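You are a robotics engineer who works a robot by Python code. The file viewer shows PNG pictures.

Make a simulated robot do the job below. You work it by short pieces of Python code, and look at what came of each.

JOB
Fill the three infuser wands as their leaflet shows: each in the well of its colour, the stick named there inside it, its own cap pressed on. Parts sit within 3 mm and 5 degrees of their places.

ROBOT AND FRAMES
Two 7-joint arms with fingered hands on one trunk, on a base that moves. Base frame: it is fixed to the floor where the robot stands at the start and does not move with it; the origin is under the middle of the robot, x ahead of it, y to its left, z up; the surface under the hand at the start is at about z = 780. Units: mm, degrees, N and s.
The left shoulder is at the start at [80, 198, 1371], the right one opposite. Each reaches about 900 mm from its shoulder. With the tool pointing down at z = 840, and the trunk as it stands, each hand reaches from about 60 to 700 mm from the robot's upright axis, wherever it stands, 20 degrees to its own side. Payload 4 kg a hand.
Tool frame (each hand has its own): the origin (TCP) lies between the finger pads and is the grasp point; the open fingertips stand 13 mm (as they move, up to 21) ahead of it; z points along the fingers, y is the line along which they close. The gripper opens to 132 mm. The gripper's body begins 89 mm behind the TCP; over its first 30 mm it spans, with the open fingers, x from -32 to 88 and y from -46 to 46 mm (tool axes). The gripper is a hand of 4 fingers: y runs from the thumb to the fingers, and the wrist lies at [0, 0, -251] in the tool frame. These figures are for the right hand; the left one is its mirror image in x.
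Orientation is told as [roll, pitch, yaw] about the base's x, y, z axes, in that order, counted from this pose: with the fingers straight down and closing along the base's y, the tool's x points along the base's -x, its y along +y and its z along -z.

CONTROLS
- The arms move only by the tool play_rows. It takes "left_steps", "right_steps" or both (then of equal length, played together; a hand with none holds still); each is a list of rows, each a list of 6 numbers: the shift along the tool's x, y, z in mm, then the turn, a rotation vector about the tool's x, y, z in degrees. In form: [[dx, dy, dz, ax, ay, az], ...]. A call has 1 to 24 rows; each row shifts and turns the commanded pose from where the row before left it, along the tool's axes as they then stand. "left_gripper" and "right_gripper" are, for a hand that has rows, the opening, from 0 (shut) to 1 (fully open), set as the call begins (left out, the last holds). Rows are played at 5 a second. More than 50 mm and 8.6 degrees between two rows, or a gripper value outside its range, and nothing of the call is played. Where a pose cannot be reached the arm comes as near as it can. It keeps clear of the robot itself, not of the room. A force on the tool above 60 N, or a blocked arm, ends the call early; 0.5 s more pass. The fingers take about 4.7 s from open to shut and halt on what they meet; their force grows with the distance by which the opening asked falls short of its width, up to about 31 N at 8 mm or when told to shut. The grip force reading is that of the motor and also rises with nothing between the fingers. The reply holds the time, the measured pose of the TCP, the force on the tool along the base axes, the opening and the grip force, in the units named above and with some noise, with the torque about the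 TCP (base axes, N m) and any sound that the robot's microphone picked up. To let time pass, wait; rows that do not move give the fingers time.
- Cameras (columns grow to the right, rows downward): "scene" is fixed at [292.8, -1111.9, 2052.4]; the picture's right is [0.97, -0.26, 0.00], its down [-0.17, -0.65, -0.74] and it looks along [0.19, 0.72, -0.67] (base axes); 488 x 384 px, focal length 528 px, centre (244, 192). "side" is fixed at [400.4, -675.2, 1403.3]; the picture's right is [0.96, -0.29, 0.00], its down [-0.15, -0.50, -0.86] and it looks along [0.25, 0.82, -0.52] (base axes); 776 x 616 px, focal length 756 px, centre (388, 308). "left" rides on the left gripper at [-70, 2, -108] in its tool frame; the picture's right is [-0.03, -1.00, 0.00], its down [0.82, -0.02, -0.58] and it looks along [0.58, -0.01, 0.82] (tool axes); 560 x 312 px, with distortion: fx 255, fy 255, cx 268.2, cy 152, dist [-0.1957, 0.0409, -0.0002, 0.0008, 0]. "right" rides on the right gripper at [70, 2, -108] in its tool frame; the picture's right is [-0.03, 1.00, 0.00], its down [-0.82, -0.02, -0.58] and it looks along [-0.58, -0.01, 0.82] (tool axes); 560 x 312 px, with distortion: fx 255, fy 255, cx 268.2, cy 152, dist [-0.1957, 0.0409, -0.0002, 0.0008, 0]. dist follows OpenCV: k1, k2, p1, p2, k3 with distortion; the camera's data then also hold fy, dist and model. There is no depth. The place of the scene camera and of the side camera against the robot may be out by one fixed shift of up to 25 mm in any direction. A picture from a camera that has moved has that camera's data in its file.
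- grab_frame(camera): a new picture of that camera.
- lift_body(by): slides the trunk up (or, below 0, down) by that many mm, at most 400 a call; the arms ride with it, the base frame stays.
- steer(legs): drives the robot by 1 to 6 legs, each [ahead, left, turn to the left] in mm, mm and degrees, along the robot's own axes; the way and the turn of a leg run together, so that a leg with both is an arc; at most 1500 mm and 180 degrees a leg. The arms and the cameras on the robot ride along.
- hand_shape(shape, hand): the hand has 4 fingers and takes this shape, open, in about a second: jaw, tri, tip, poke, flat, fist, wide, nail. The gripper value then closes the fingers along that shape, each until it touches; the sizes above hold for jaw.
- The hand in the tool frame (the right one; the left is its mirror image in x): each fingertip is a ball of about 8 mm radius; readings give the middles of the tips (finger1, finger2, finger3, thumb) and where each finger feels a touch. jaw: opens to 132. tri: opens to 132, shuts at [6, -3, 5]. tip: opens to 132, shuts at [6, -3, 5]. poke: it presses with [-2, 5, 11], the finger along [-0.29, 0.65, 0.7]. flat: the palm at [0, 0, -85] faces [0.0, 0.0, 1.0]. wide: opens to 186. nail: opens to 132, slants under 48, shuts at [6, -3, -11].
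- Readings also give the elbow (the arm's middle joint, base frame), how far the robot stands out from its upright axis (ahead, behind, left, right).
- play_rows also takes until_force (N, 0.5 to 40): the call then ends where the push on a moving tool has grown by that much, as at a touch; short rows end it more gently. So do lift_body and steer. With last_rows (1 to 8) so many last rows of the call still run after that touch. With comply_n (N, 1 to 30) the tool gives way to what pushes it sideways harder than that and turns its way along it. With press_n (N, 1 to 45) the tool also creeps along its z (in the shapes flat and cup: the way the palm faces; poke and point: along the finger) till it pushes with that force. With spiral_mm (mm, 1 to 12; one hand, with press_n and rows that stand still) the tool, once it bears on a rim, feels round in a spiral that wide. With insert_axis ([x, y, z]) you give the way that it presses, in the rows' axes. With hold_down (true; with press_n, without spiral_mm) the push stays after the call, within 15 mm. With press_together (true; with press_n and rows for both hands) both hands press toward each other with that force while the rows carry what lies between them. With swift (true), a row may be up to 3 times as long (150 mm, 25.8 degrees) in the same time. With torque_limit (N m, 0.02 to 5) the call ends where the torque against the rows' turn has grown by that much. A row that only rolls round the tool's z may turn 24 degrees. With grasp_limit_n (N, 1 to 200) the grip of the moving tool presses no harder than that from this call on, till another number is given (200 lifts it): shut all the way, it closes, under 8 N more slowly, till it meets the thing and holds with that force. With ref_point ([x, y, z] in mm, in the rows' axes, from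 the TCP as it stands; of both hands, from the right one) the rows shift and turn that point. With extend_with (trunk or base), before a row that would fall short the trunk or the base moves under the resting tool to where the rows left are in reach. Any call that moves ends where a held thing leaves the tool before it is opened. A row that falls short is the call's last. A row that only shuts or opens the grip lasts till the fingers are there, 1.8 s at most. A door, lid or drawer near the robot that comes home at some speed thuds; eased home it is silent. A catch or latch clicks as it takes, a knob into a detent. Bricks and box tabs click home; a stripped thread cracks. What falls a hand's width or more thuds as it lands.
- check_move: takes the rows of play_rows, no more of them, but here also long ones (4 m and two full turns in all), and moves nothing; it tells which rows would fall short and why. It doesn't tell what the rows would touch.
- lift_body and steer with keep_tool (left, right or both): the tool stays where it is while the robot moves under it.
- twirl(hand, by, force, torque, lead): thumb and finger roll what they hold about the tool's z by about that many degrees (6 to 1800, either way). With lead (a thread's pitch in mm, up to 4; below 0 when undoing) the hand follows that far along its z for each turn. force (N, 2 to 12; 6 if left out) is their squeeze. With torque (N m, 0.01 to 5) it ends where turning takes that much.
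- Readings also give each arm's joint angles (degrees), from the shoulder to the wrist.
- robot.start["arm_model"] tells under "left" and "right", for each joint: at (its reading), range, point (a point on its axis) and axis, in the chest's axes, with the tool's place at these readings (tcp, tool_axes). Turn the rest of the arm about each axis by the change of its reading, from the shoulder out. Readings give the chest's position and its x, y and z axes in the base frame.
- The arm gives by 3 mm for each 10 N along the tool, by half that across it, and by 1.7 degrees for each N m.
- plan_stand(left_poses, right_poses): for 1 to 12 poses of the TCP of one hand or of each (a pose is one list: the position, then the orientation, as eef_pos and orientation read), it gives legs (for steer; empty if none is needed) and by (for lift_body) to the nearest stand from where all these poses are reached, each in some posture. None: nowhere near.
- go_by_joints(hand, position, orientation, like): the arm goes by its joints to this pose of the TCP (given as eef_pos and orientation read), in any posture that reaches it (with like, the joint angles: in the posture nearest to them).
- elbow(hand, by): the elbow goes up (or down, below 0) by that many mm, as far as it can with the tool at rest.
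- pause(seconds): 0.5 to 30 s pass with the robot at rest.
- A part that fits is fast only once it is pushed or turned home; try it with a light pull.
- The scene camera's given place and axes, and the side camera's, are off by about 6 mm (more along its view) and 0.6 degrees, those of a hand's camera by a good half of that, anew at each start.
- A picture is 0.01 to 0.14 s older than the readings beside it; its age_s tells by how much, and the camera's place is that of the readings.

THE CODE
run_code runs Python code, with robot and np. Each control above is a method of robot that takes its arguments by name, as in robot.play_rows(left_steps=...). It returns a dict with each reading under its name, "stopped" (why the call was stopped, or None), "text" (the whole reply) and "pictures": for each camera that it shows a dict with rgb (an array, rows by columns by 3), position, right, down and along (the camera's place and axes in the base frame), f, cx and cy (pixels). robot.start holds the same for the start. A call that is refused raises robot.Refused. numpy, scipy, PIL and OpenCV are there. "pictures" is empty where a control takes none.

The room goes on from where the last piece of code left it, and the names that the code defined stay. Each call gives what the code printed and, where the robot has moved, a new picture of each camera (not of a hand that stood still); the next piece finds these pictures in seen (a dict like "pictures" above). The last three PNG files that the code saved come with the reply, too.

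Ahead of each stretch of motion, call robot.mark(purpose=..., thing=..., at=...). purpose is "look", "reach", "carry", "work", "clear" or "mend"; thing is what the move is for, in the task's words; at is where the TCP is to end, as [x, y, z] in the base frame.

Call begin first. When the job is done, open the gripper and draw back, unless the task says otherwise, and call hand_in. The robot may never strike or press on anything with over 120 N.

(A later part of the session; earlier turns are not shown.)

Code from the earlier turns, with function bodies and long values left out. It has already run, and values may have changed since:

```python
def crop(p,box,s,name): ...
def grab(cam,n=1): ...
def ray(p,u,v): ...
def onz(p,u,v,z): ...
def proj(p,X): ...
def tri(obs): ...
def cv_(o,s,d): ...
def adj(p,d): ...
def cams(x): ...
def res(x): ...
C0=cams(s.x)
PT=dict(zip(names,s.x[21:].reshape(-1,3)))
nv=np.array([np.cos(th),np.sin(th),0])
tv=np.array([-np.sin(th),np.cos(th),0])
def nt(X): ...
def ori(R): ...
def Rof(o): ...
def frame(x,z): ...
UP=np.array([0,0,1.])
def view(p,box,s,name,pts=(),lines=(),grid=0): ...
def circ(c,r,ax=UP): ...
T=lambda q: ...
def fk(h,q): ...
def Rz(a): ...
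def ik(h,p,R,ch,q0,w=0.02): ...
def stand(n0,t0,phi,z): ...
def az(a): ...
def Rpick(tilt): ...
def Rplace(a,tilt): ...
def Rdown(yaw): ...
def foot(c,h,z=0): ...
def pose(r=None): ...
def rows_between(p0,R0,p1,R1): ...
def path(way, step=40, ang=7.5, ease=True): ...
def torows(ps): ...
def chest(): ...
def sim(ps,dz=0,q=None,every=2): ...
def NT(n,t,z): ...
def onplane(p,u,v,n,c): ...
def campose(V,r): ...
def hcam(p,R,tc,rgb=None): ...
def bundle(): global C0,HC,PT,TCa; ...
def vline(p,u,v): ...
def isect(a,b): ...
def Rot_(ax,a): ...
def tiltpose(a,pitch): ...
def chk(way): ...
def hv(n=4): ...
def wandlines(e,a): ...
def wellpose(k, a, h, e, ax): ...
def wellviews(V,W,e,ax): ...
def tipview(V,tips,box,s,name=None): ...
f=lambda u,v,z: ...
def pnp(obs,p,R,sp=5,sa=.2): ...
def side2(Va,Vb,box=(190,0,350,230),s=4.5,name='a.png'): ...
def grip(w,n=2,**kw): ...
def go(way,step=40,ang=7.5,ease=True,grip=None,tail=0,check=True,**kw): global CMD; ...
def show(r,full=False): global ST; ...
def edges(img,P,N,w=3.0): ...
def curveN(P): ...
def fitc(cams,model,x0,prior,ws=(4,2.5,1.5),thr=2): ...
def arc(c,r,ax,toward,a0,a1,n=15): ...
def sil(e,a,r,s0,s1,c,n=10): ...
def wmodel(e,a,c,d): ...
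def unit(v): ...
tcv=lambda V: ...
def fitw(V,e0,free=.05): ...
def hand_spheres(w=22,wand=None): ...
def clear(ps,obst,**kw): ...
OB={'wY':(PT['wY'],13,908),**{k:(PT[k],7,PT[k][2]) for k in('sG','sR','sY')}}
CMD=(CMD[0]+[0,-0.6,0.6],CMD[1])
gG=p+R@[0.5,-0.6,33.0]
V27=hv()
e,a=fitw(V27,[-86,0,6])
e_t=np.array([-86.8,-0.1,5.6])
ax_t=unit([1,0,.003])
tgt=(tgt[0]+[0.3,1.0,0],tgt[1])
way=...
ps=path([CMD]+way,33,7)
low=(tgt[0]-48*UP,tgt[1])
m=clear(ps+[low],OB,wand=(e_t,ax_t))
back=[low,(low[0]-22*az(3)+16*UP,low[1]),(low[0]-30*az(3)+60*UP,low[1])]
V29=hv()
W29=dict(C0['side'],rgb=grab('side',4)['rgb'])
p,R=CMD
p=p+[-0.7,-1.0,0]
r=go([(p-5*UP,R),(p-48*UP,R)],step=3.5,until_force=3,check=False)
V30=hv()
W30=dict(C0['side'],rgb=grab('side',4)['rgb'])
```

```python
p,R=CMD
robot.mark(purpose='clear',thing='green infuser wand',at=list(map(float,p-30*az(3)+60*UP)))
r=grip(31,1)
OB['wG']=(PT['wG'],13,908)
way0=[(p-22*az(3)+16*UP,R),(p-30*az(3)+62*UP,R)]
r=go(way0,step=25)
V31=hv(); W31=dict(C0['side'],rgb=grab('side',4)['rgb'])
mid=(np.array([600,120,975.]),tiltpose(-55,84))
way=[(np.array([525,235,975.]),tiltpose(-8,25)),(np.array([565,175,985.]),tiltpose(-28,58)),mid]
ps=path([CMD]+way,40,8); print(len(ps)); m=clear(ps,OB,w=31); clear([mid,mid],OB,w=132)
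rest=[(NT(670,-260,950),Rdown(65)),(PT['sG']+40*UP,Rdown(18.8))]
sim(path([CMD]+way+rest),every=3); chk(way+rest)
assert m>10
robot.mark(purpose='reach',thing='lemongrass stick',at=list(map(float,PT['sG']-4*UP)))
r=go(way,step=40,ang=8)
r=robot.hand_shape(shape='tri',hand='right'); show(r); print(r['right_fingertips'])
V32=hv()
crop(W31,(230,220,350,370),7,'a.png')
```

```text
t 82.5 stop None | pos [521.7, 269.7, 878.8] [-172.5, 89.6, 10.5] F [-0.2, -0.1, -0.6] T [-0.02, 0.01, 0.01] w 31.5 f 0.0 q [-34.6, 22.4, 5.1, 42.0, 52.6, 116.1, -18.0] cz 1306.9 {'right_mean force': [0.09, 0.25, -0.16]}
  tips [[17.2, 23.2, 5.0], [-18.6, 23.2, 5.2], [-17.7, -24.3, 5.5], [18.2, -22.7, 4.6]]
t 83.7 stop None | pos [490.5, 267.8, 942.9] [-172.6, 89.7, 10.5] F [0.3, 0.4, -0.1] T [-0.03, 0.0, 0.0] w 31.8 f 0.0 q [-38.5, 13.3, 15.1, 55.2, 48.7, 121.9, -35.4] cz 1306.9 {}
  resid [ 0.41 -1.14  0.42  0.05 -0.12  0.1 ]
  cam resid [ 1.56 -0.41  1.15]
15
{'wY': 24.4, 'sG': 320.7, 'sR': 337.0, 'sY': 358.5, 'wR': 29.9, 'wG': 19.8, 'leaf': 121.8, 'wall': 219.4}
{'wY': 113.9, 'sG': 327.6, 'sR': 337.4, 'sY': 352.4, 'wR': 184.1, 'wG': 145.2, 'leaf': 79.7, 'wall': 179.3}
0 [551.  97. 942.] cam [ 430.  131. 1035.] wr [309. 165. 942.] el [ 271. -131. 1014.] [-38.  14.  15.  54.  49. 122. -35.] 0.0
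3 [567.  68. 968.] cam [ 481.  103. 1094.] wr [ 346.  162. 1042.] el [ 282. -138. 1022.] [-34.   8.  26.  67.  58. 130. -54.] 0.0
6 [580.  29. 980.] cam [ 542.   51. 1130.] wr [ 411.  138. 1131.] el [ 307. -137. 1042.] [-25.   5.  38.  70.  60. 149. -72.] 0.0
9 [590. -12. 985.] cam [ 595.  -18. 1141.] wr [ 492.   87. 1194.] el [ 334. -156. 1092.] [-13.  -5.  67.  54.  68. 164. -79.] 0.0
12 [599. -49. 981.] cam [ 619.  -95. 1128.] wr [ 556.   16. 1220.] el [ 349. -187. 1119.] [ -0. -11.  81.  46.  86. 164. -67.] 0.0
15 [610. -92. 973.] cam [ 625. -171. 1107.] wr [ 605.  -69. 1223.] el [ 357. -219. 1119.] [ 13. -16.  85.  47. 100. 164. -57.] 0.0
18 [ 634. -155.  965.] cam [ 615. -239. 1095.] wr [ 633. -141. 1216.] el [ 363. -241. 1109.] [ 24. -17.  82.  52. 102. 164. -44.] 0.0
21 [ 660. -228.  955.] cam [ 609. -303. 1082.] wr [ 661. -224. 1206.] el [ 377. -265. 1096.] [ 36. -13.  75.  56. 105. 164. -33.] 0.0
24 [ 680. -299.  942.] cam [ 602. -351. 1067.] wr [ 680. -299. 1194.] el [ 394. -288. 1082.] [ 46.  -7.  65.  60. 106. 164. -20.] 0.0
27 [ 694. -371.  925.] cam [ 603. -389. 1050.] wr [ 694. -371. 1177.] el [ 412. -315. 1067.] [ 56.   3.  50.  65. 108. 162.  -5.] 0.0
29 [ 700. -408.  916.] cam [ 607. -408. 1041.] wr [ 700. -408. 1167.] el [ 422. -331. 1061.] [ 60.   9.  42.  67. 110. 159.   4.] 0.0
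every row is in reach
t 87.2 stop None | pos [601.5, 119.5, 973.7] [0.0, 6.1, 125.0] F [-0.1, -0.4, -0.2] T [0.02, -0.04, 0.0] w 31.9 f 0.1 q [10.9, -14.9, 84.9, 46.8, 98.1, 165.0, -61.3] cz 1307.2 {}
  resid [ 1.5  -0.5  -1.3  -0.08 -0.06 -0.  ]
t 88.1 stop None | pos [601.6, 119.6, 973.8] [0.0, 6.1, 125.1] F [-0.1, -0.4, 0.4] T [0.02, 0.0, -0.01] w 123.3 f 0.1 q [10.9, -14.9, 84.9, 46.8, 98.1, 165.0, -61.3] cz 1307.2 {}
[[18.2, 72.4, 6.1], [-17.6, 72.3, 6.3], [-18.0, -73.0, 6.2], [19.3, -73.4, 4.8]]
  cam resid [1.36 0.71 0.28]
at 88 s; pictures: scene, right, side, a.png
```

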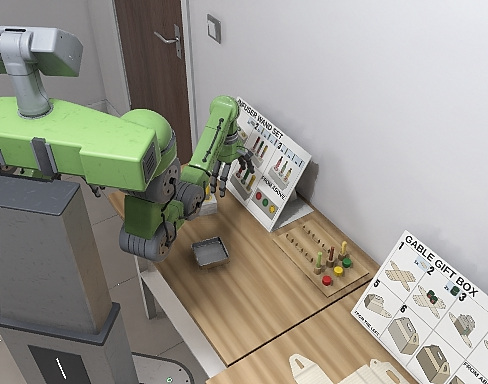

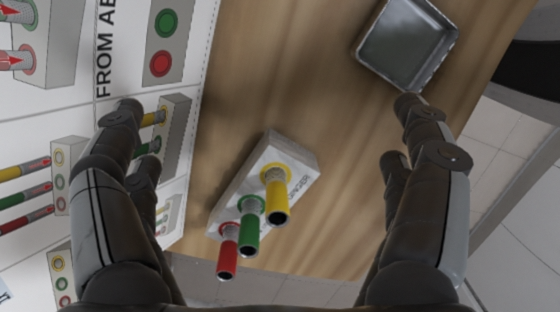

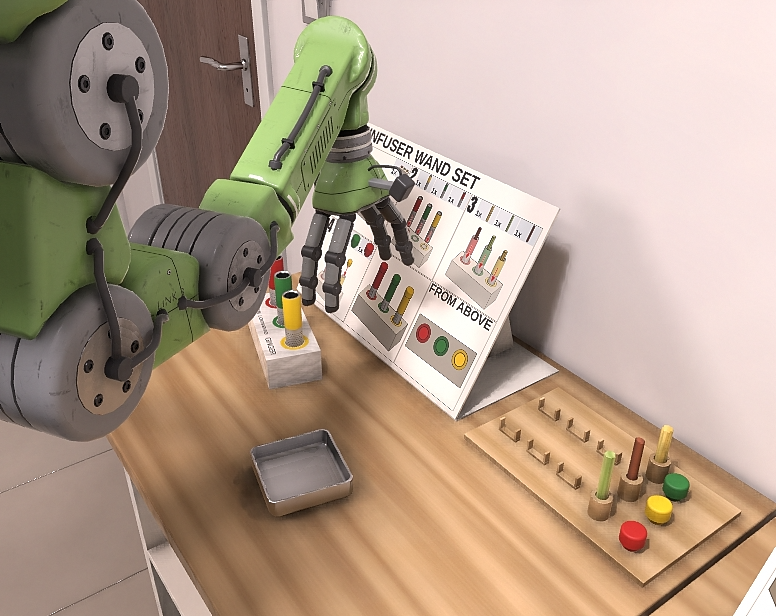

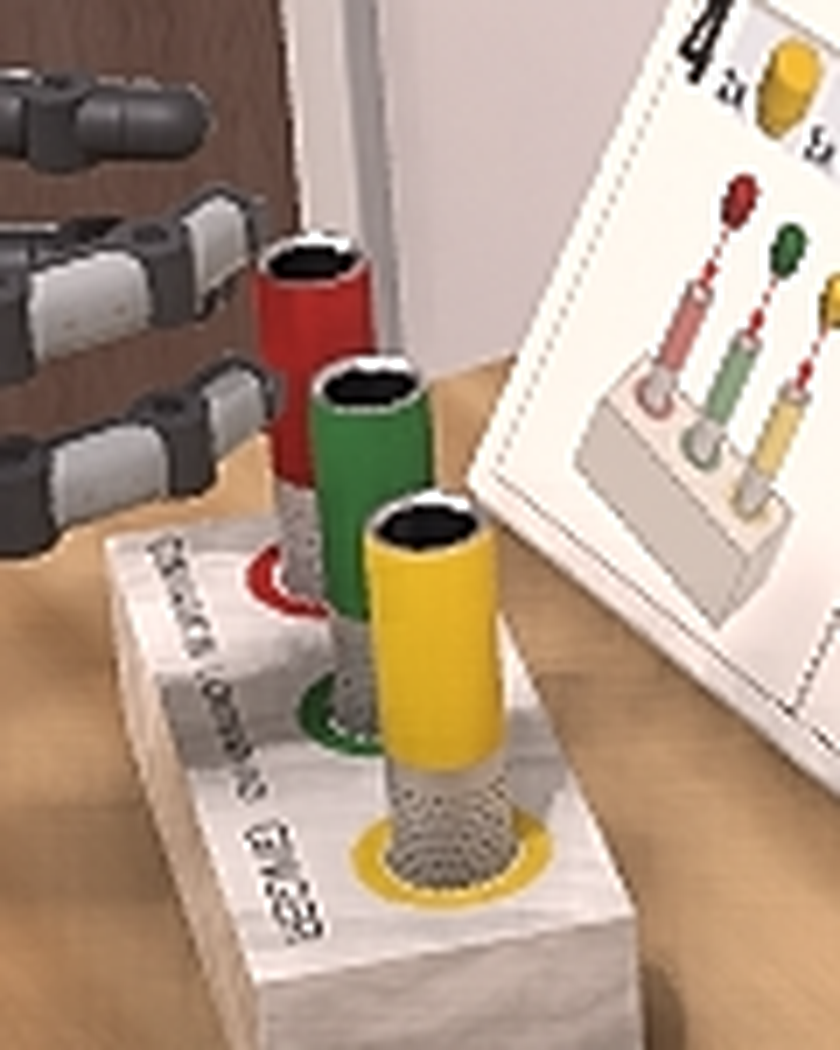

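```python
GP=np.array([6,-3,5.]); Rs=Rdown(18.8)
hov=PT['sG']+30*UP-Rs@GP
way=[(NT(670,-260,950),Rdown(65)),(hov+18*UP+12*tv,Rdown(22)),(hov,Rs)]
r=go(way,step=30,ang=6.5,grip=24,tail=2); print(r['right_fingertips'])
V33=hv(); W33=dict(C0['side'],rgb=grab('side',4)['rgb'])
view(V33,(130,40,430,280),4.5,'a.png',pts=[PT[k] for k in('sG','sR','sY','cR','cY','cG')])
crop(W33,(520,300,720,570),5,'b.png')
for k in 'YGR':
    for yaw in(30,60):
        chk([(NT(680,-250,990),Rdown(yaw-10)),(np.r_[PT['w'+k][:2],1005],Rdown(yaw)),(np.r_[PT['w'+k][:2],920],Rdown(yaw))])
```

```text
t 93.2 stop None | pos [799.6, -154.9, 909.8] [0.0, 0.1, 18.8] F [0.5, -0.2, -0.4] T [0.02, -0.01, 0.02] w 23.9 f 0.2 q [59.1, 2.9, 57.1, 51.1, 122.7, 144.3, 17.9] cz 1307.8 {'right_mean force': [0.29, 0.08, -0.04]}
  resid [ 0.97  0.94 -0.77 -0.03  0.09  0.  ]
[[17.9, 19.1, 5.0], [-18.4, 19.9, 4.9], [-17.7, -20.1, 4.7], [17.7, -20.7, 4.9]]
  cam resid [-0.32  2.71 -1.17]
every row is in reach
every row is in reach
every row is in reach
every row is in reach
every row is in reach
every row is in reach
at 93 s; pictures: scene, right, side, a.png, b.png
```

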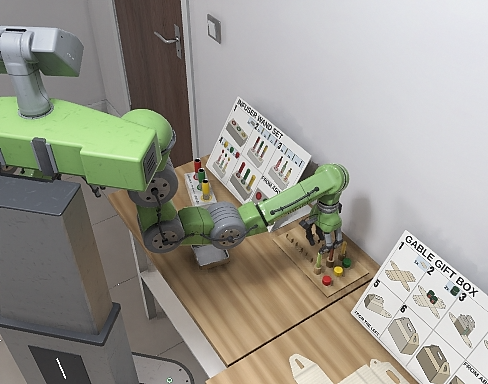

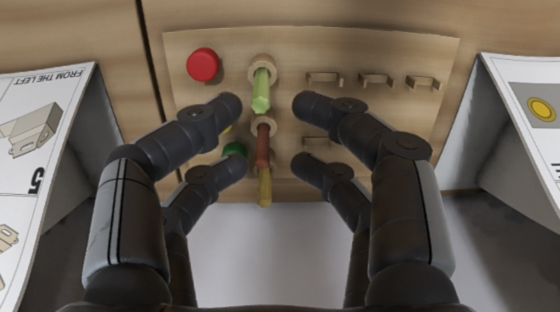

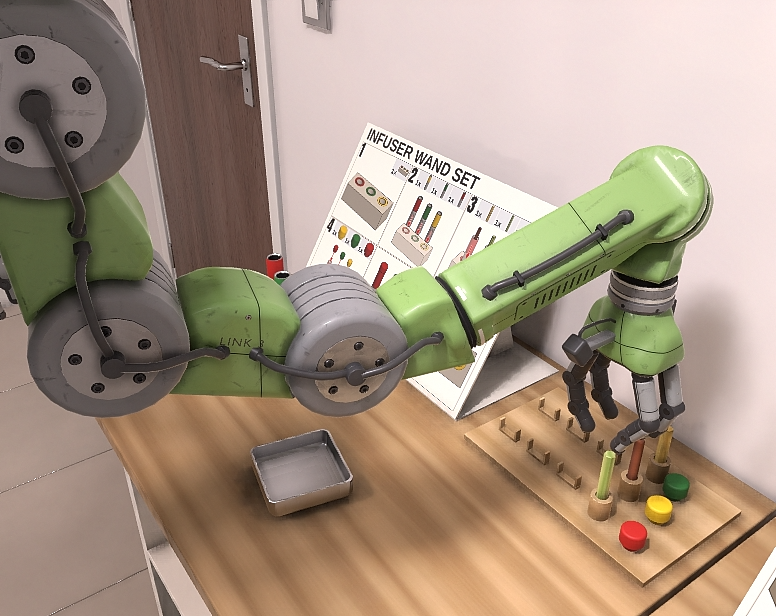

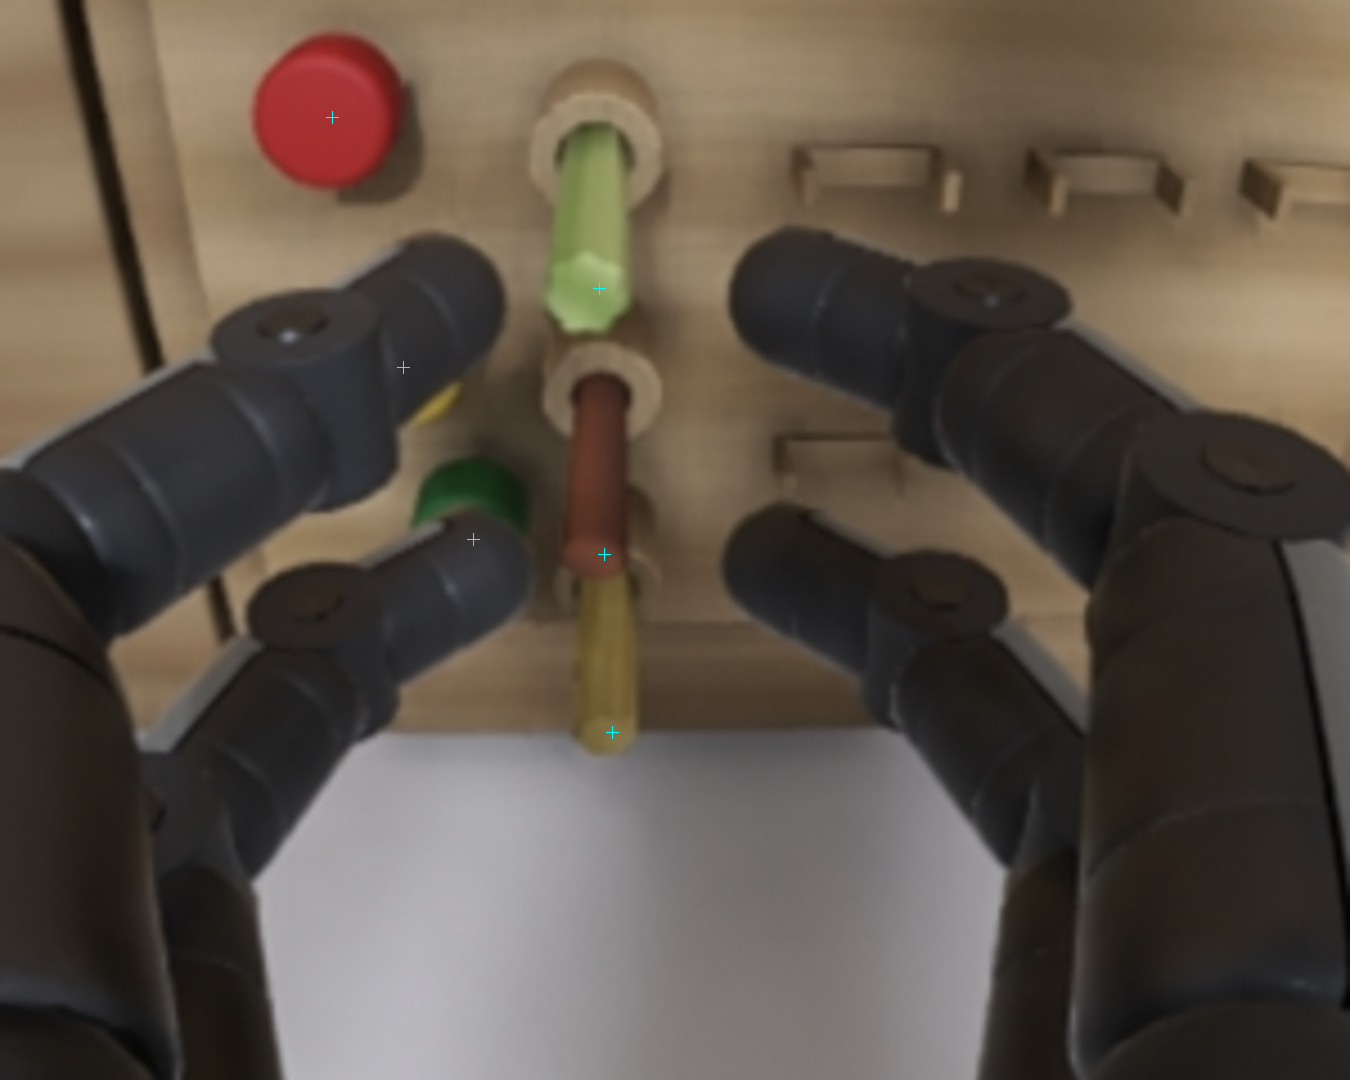

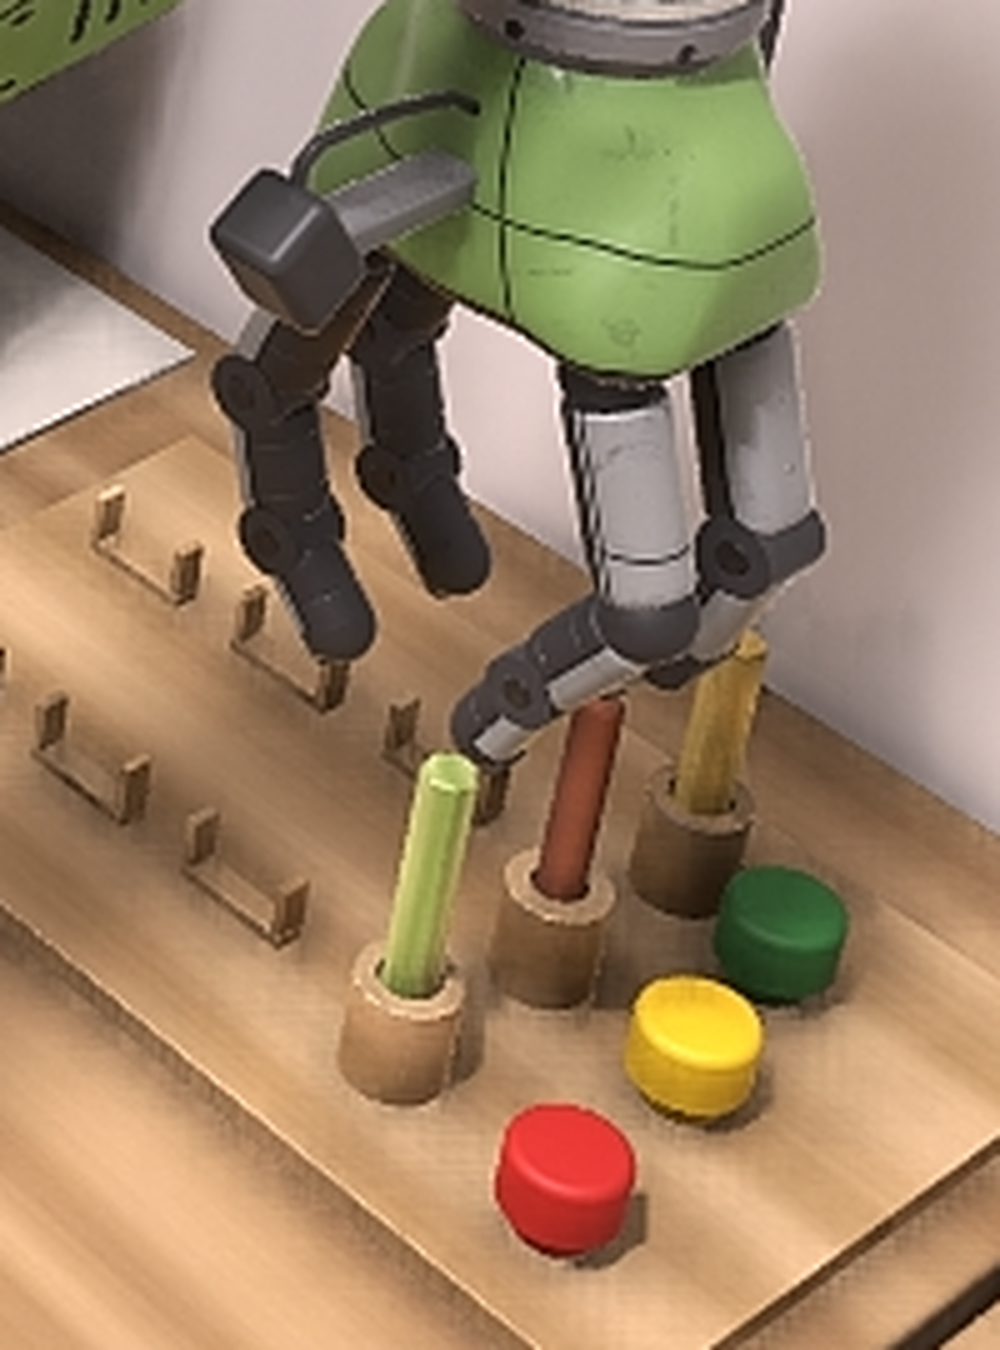

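```python
x=pnp(cv_((130,40),4.5,dict(sG=(588,291),sR=(596,556),sY=(605,734),cR=(324,121))),*CMD,sp=1.5,sa=.1)
CMD=(CMD[0]+x[:3]*0.8,CMD[1])
GP=np.array([18,0,5.])
def Rlean(yaw,t): t=np.radians(t); return frame(-az(yaw),-UP*np.cos(t)+az(yaw)*np.sin(t))
Rs=Rlean(18.8,10)
g=PT['sG']-9*UP-Rs@GP
robot.mark(purpose='reach',thing='lemongrass stick',at=list(map(float,g)))
r=go([(g+20*UP,Rs),(g,Rs)],step=9,ang=4,until_force=4,check=False); print(r['right_fingertips'])
V34=hv(); W34=dict(C0['side'],rgb=grab('side',4)['rgb'])
def stickview(V,d=9,rad=6,L=86,box=(200,0,340,200),s=6,name='a.png'):
    R=CMD[1]; up=R.T@UP; top=GP+d*up
    return view(tcv(V),box,s,name,lines=[circ(top,rad,up)]+sil(top,-up,rad,0,L,TCa)+[circ(q,8,np.array(q)-TCa['position']) for q in ST['right_fingertips'][::3]],pts=[top])
stickview(V34)
view(W34,(540,380,700,570),6,'b.png',pts=[CMD[0]+CMD[1]@q for q in ST['right_fingertips']])
```

```text
pnp [-0.76  1.3  -0.08  0.01  0.01 -0.02] [ 0.18  0.11 -0.17  0.04 -0.06  0.    0.14 -0.23]
t 95.2 stop None | pos [812.0, -156.2, 874.9] [0.1, -10.0, 18.9] F [-0.7, 0.6, -0.3] T [0.0, 0.01, -0.05] w 23.9 f 0.1 q [60.9, -1.1, 46.8, 65.4, 138.0, 126.8, 29.1] cz 1307.8 {}
  resid [ 2.12 -1.01  0.28  0.09  0.03  0.12]
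[[17.9, 19.1, 5.0], [-18.4, 19.9, 4.9], [-17.7, -20.1, 4.7], [17.7, -20.7, 4.9]]
  cam resid [ 2.19 -1.08 -0.6 ]
at 95 s; pictures: scene, right, side, a.png, b.png
```

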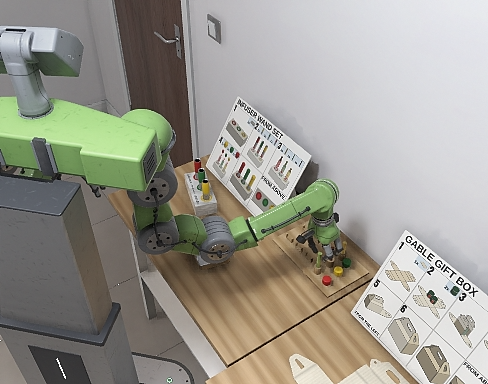

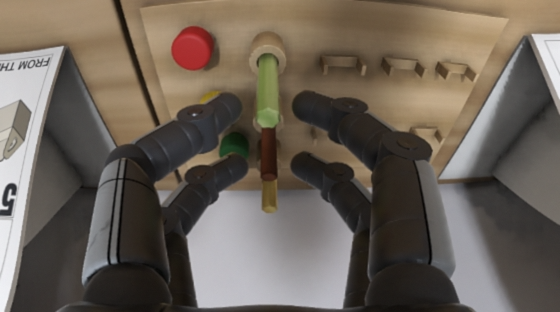

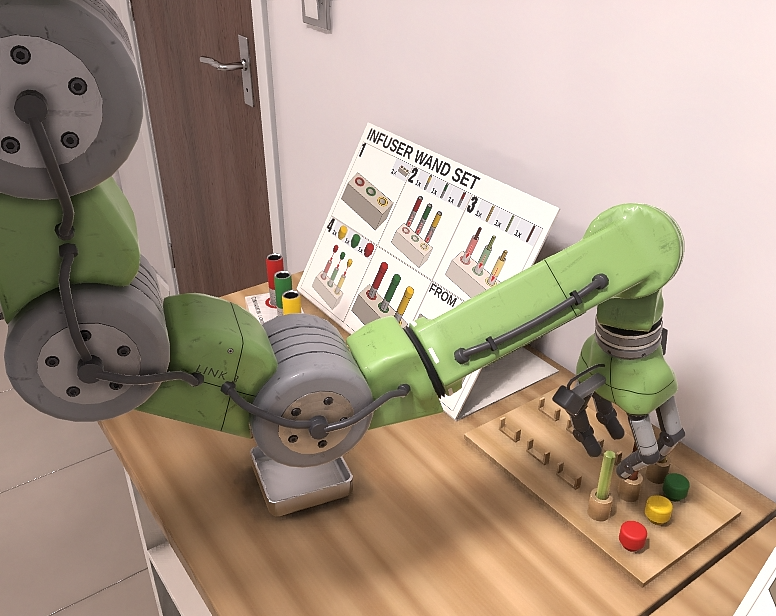

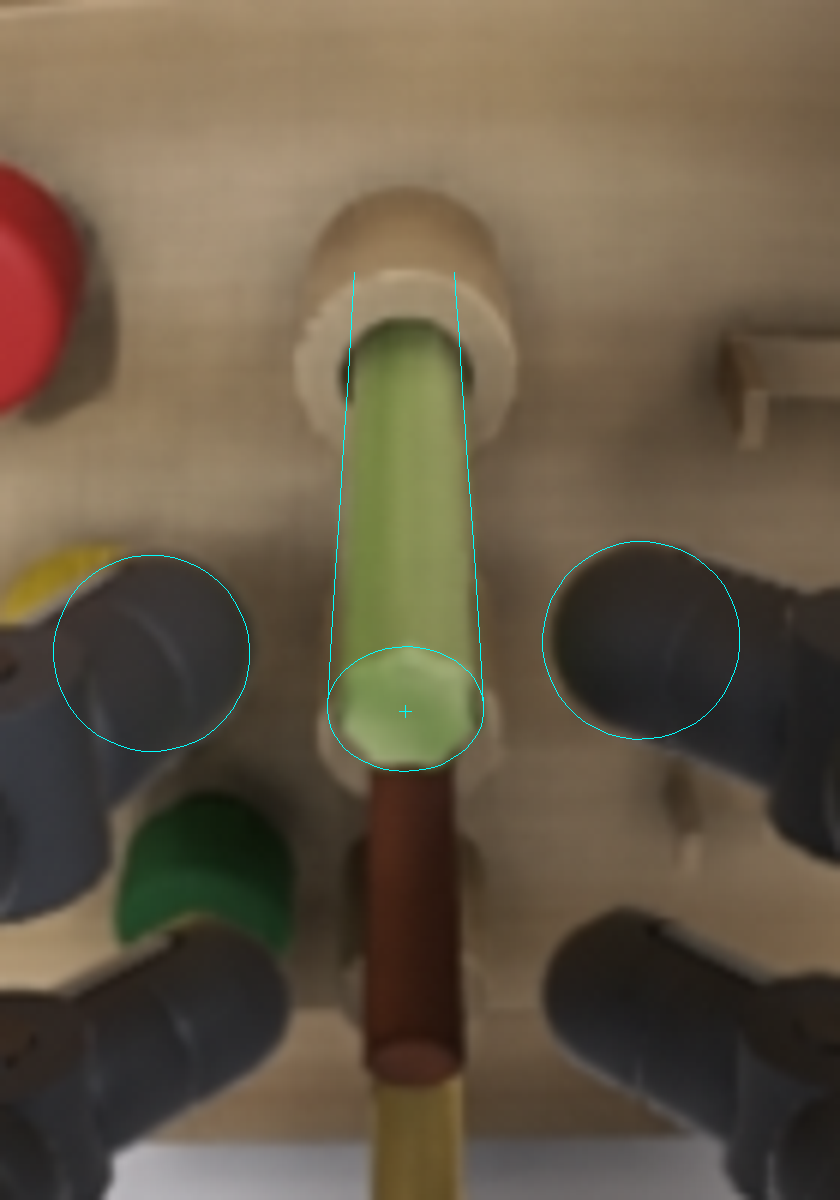

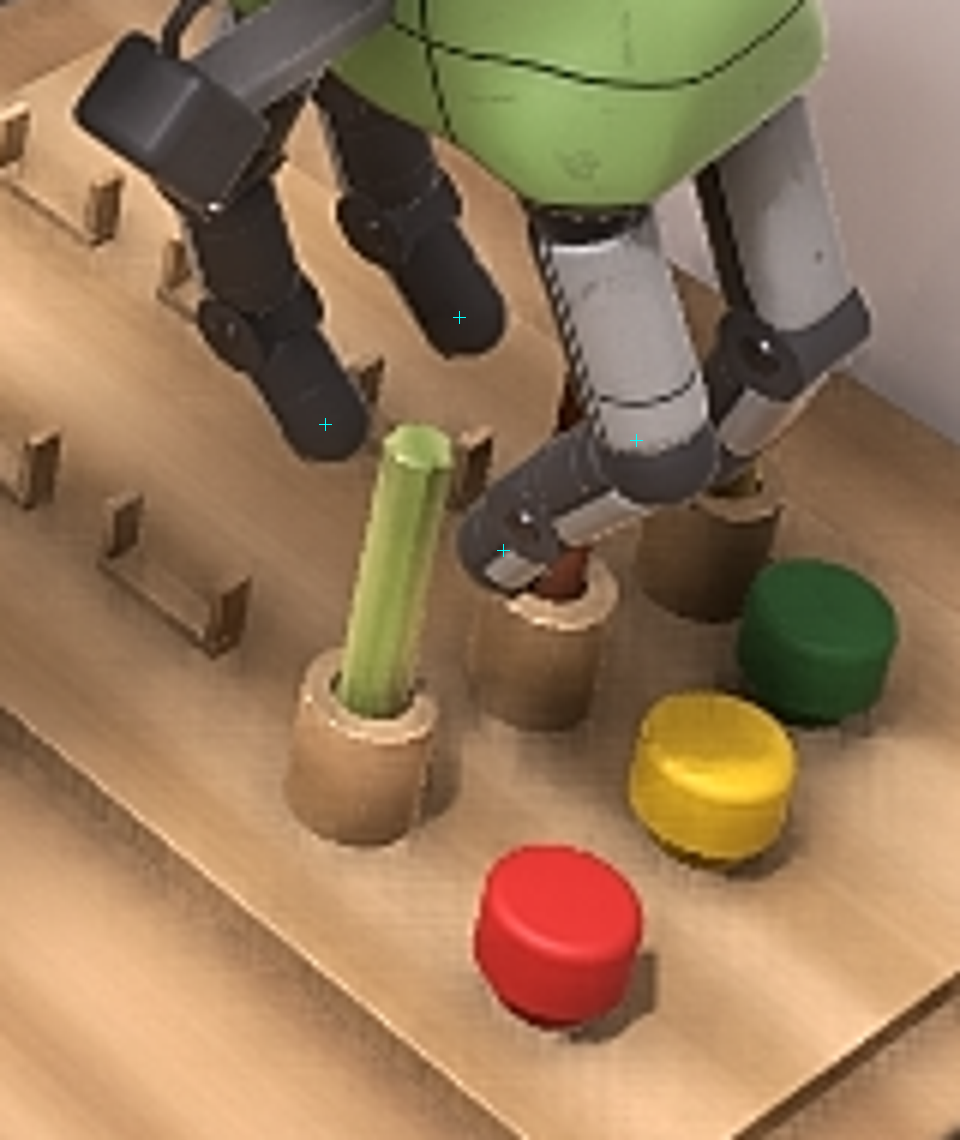

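```python
r=grip(0,2,grasp_limit_n=3)
V35=hv(); stickview(V35,rad=5.5)
```

```text
t 96.9 stop None | pos [812.1, -156.2, 875.0] [0.0, -10.0, 18.9] F [-0.2, 0.2, -0.1] T [0.02, -0.02, 0.0] w 4.0 f 2.8 q [60.9, -1.1, 46.8, 65.4, 138.0, 126.7, 29.1] cz 1307.8 {'right_mean force': [-0.02, -0.04, -0.17], 'right_touch': [[17.6, 5.3, 6.1], None, None, [17.3, -6.7, 4.8]]}
  tips [[17.3, 11.6, 6.4], [-18.4, 5.1, 6.3], [-18.0, -8.1, 5.2], [18.7, -12.4, 4.6]]
  cam resid [ 2.19 -1.18 -0.5 ]
at 97 s; pictures: scene, right, side, a.png
```

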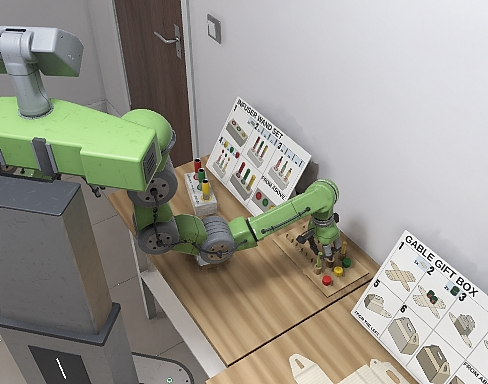

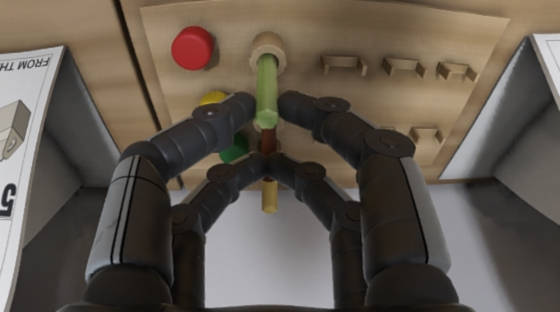

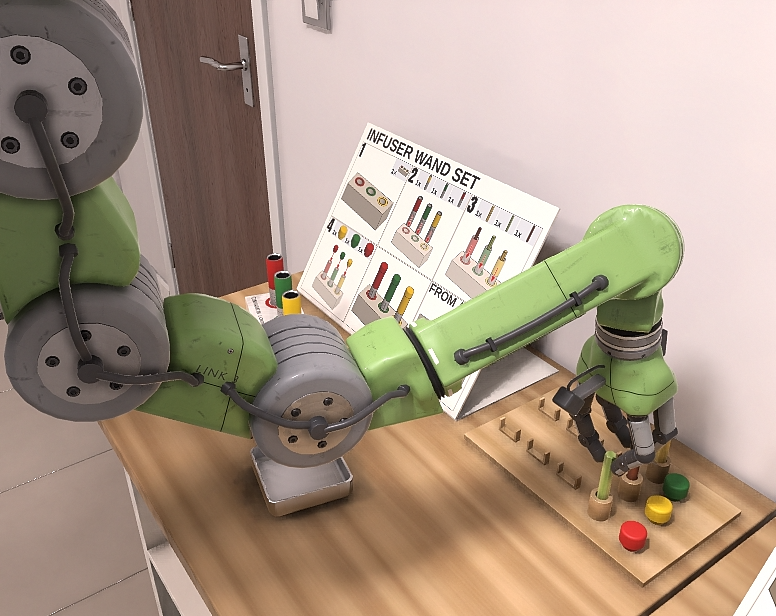

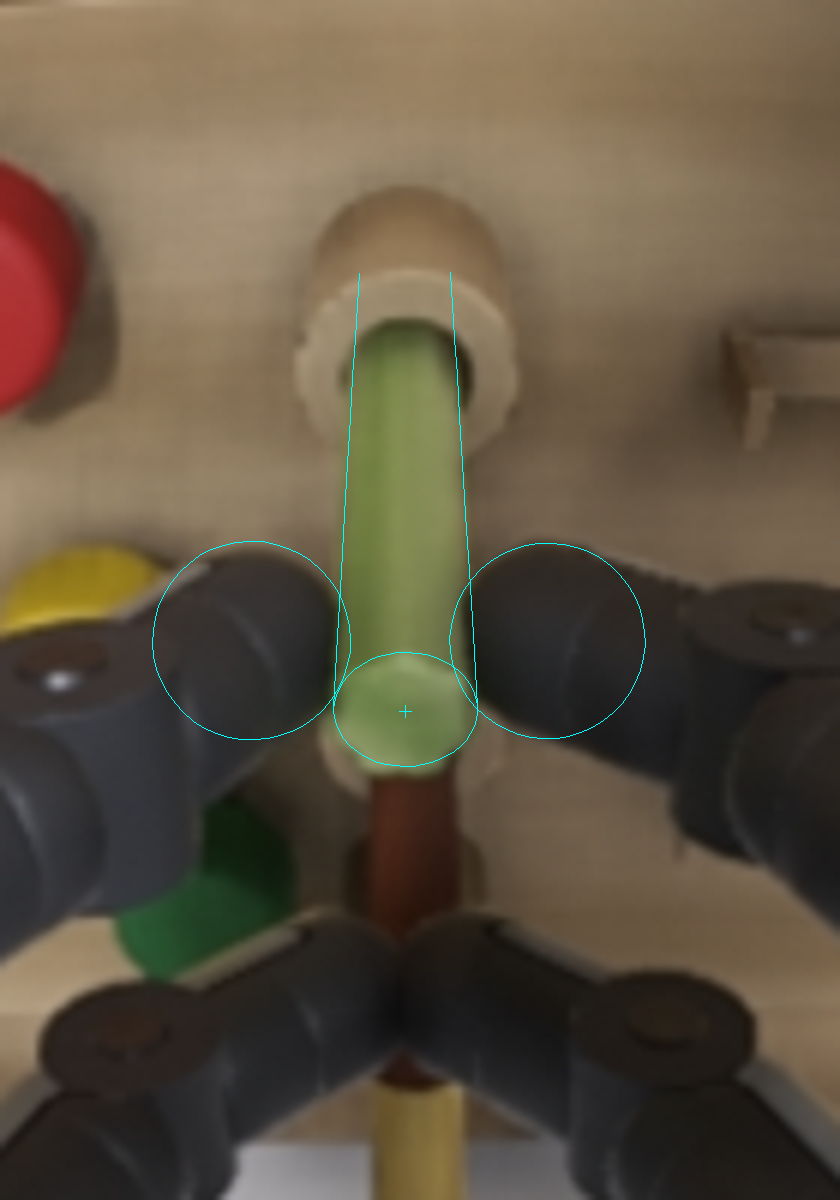

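```python
robot.mark(purpose='carry',thing='lemongrass stick',at=[540,283,925])
p,R=CMD
r=go([(p+48*UP,R)],step=10,check=False)
V36=hv(); W36=dict(C0['side'],rgb=grab('side',4)['rgb']); stickview(V36,rad=5.5)
q=CMD[0]+CMD[1]@GP
view(W36,(540,370,700,560),6,'b.png',pts=[q+9*UP,q-77*UP],lines=[circ(q-77*UP,5.5)])
```

```text
t 98.5 stop None | pos [810.9, -158.5, 923.4] [0.0, -10.1, 18.9] F [0.7, 0.1, -0.2] T [0.0, 0.01, -0.03] w 5.0 f 2.8 q [61.0, -1.6, 54.3, 64.1, 131.4, 136.8, 22.6] cz 1307.8 {'right_touch': [[17.1, 6.2, 5.8], None, None, [17.9, -5.7, 5.5]]}
  resid [ 1.02 -3.31  0.78  0.03 -0.09  0.1 ]
  cam resid [ 1.29 -1.98 -0.2 ]
at 99 s; pictures: scene, right, side, a.png, b.png
```

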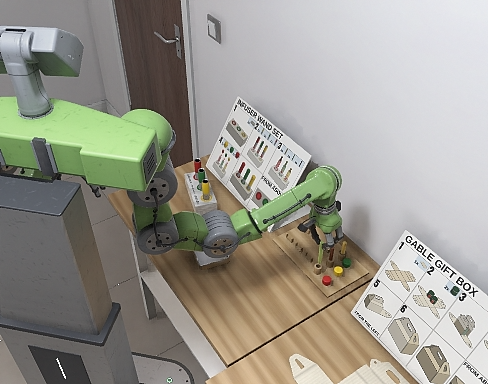

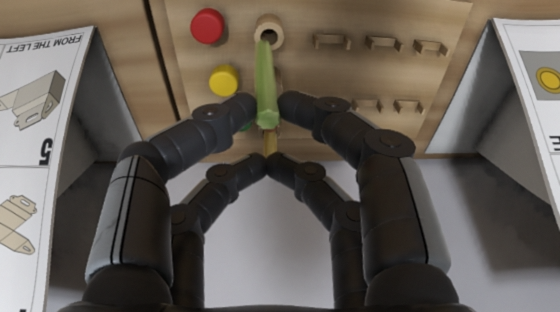

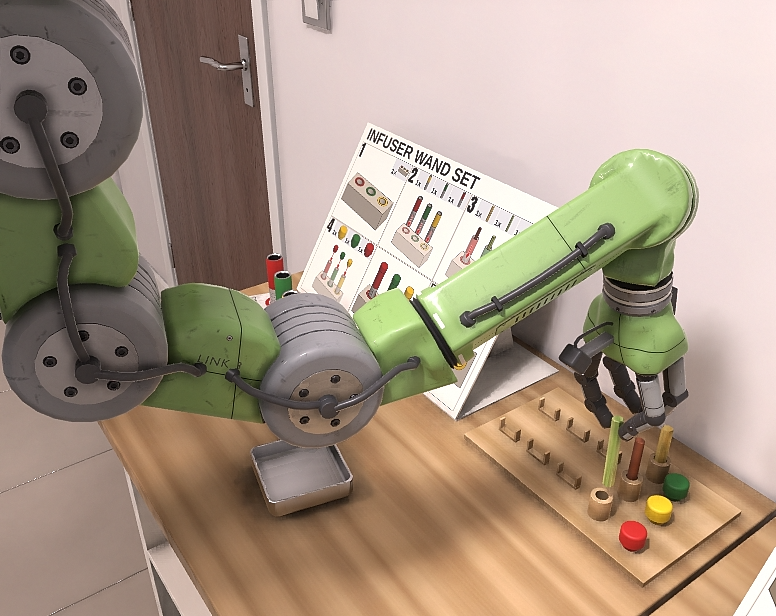

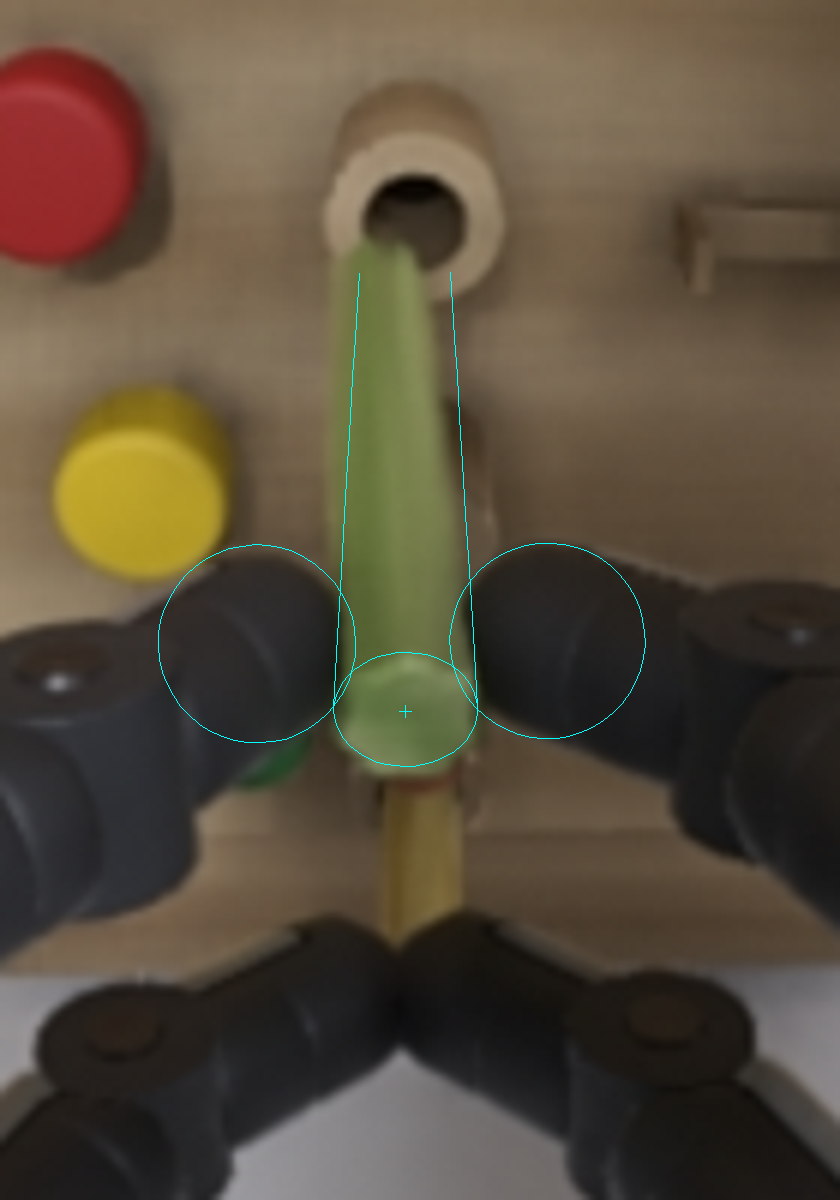

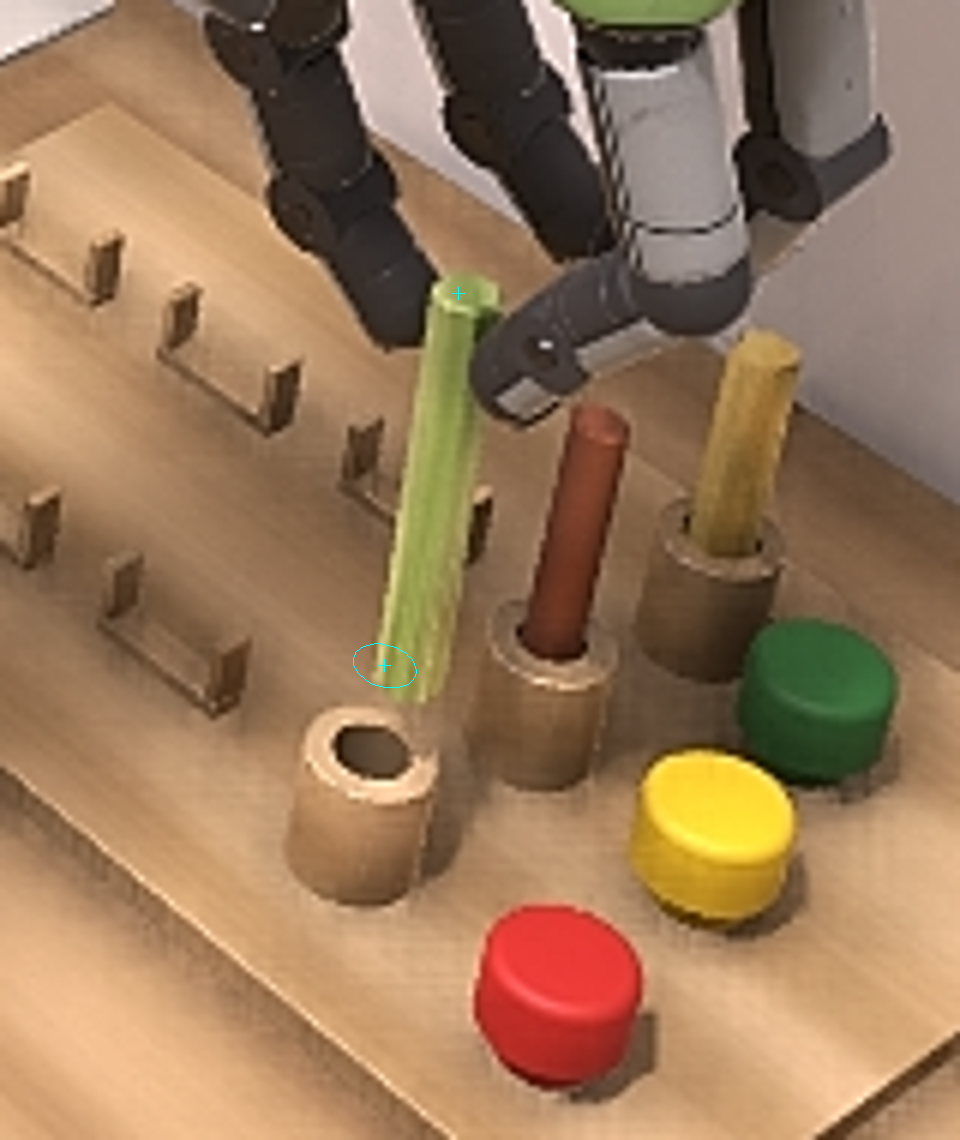

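```python
TOP={k:np.r_[PT['w'+k][:2],907.] for k in 'RGY'}
def stickpose(k,yaw,h,b):
    up=unit(GP-b); R=frame(-az(yaw),UP)@frame([1,0,0],up).T
    return TOP[k]+h*UP-R@b,R
b_t=np.array([30.8,-3.5,81.]); tgt=stickpose('G',55,10,b_t)
p,R=CMD
way=[(NT(705,-330,965),Rlean(24,10)),(NT(660,-100,1012),Rlean(42,10)),(tgt[0]+12*UP-35*tv+12*nv,tgt[1]),tgt]
clear(path([CMD]+way),OB,w=10)
r=go(way,step=36)
V37=hv(); W37=dict(C0['side'],rgb=grab('side',4)['rgb'])
def overviews(V,W,b,rad=5.5):
    p,R=CMD; B=p+R@b; L=[circ(TOP[k],rr) for k in'RGY' for rr in(9,12.2)]+[circ(B,rad)]
    view(V,(200,0,340,140),8,'a.png',lines=L); view(W,(230,170,350,350),7,'b.png',lines=L)
overviews(V37,W37,b_t)
```

```text
{'wY': 83.8, 'sG': 32.5, 'sR': 46.1, 'sY': 75.8, 'wR': 83.4, 'wG': 75.6, 'leaf': 77.0, 'wall': 129.0}
t 102.7 stop None | pos [538.5, 283.6, 1001.6] [2.7, -9.5, 55.0] F [0.2, -0.3, 0.0] T [-0.01, 0.01, -0.02] w 4.2 f 2.5 q [-2.7, 11.4, 53.7, 60.1, 115.3, 154.3, 35.5] cz 1308.3 {'right_touch': [[17.1, 5.0, 6.1], None, None, [17.3, -7.2, 4.7]]}
  resid [ 2.31 -1.05 -0.46 -0.01  0.08  0.01]
  cam resid [ 2.62  0.59 -1.11]
at 103 s; pictures: scene, right, side, a.png, b.png
```

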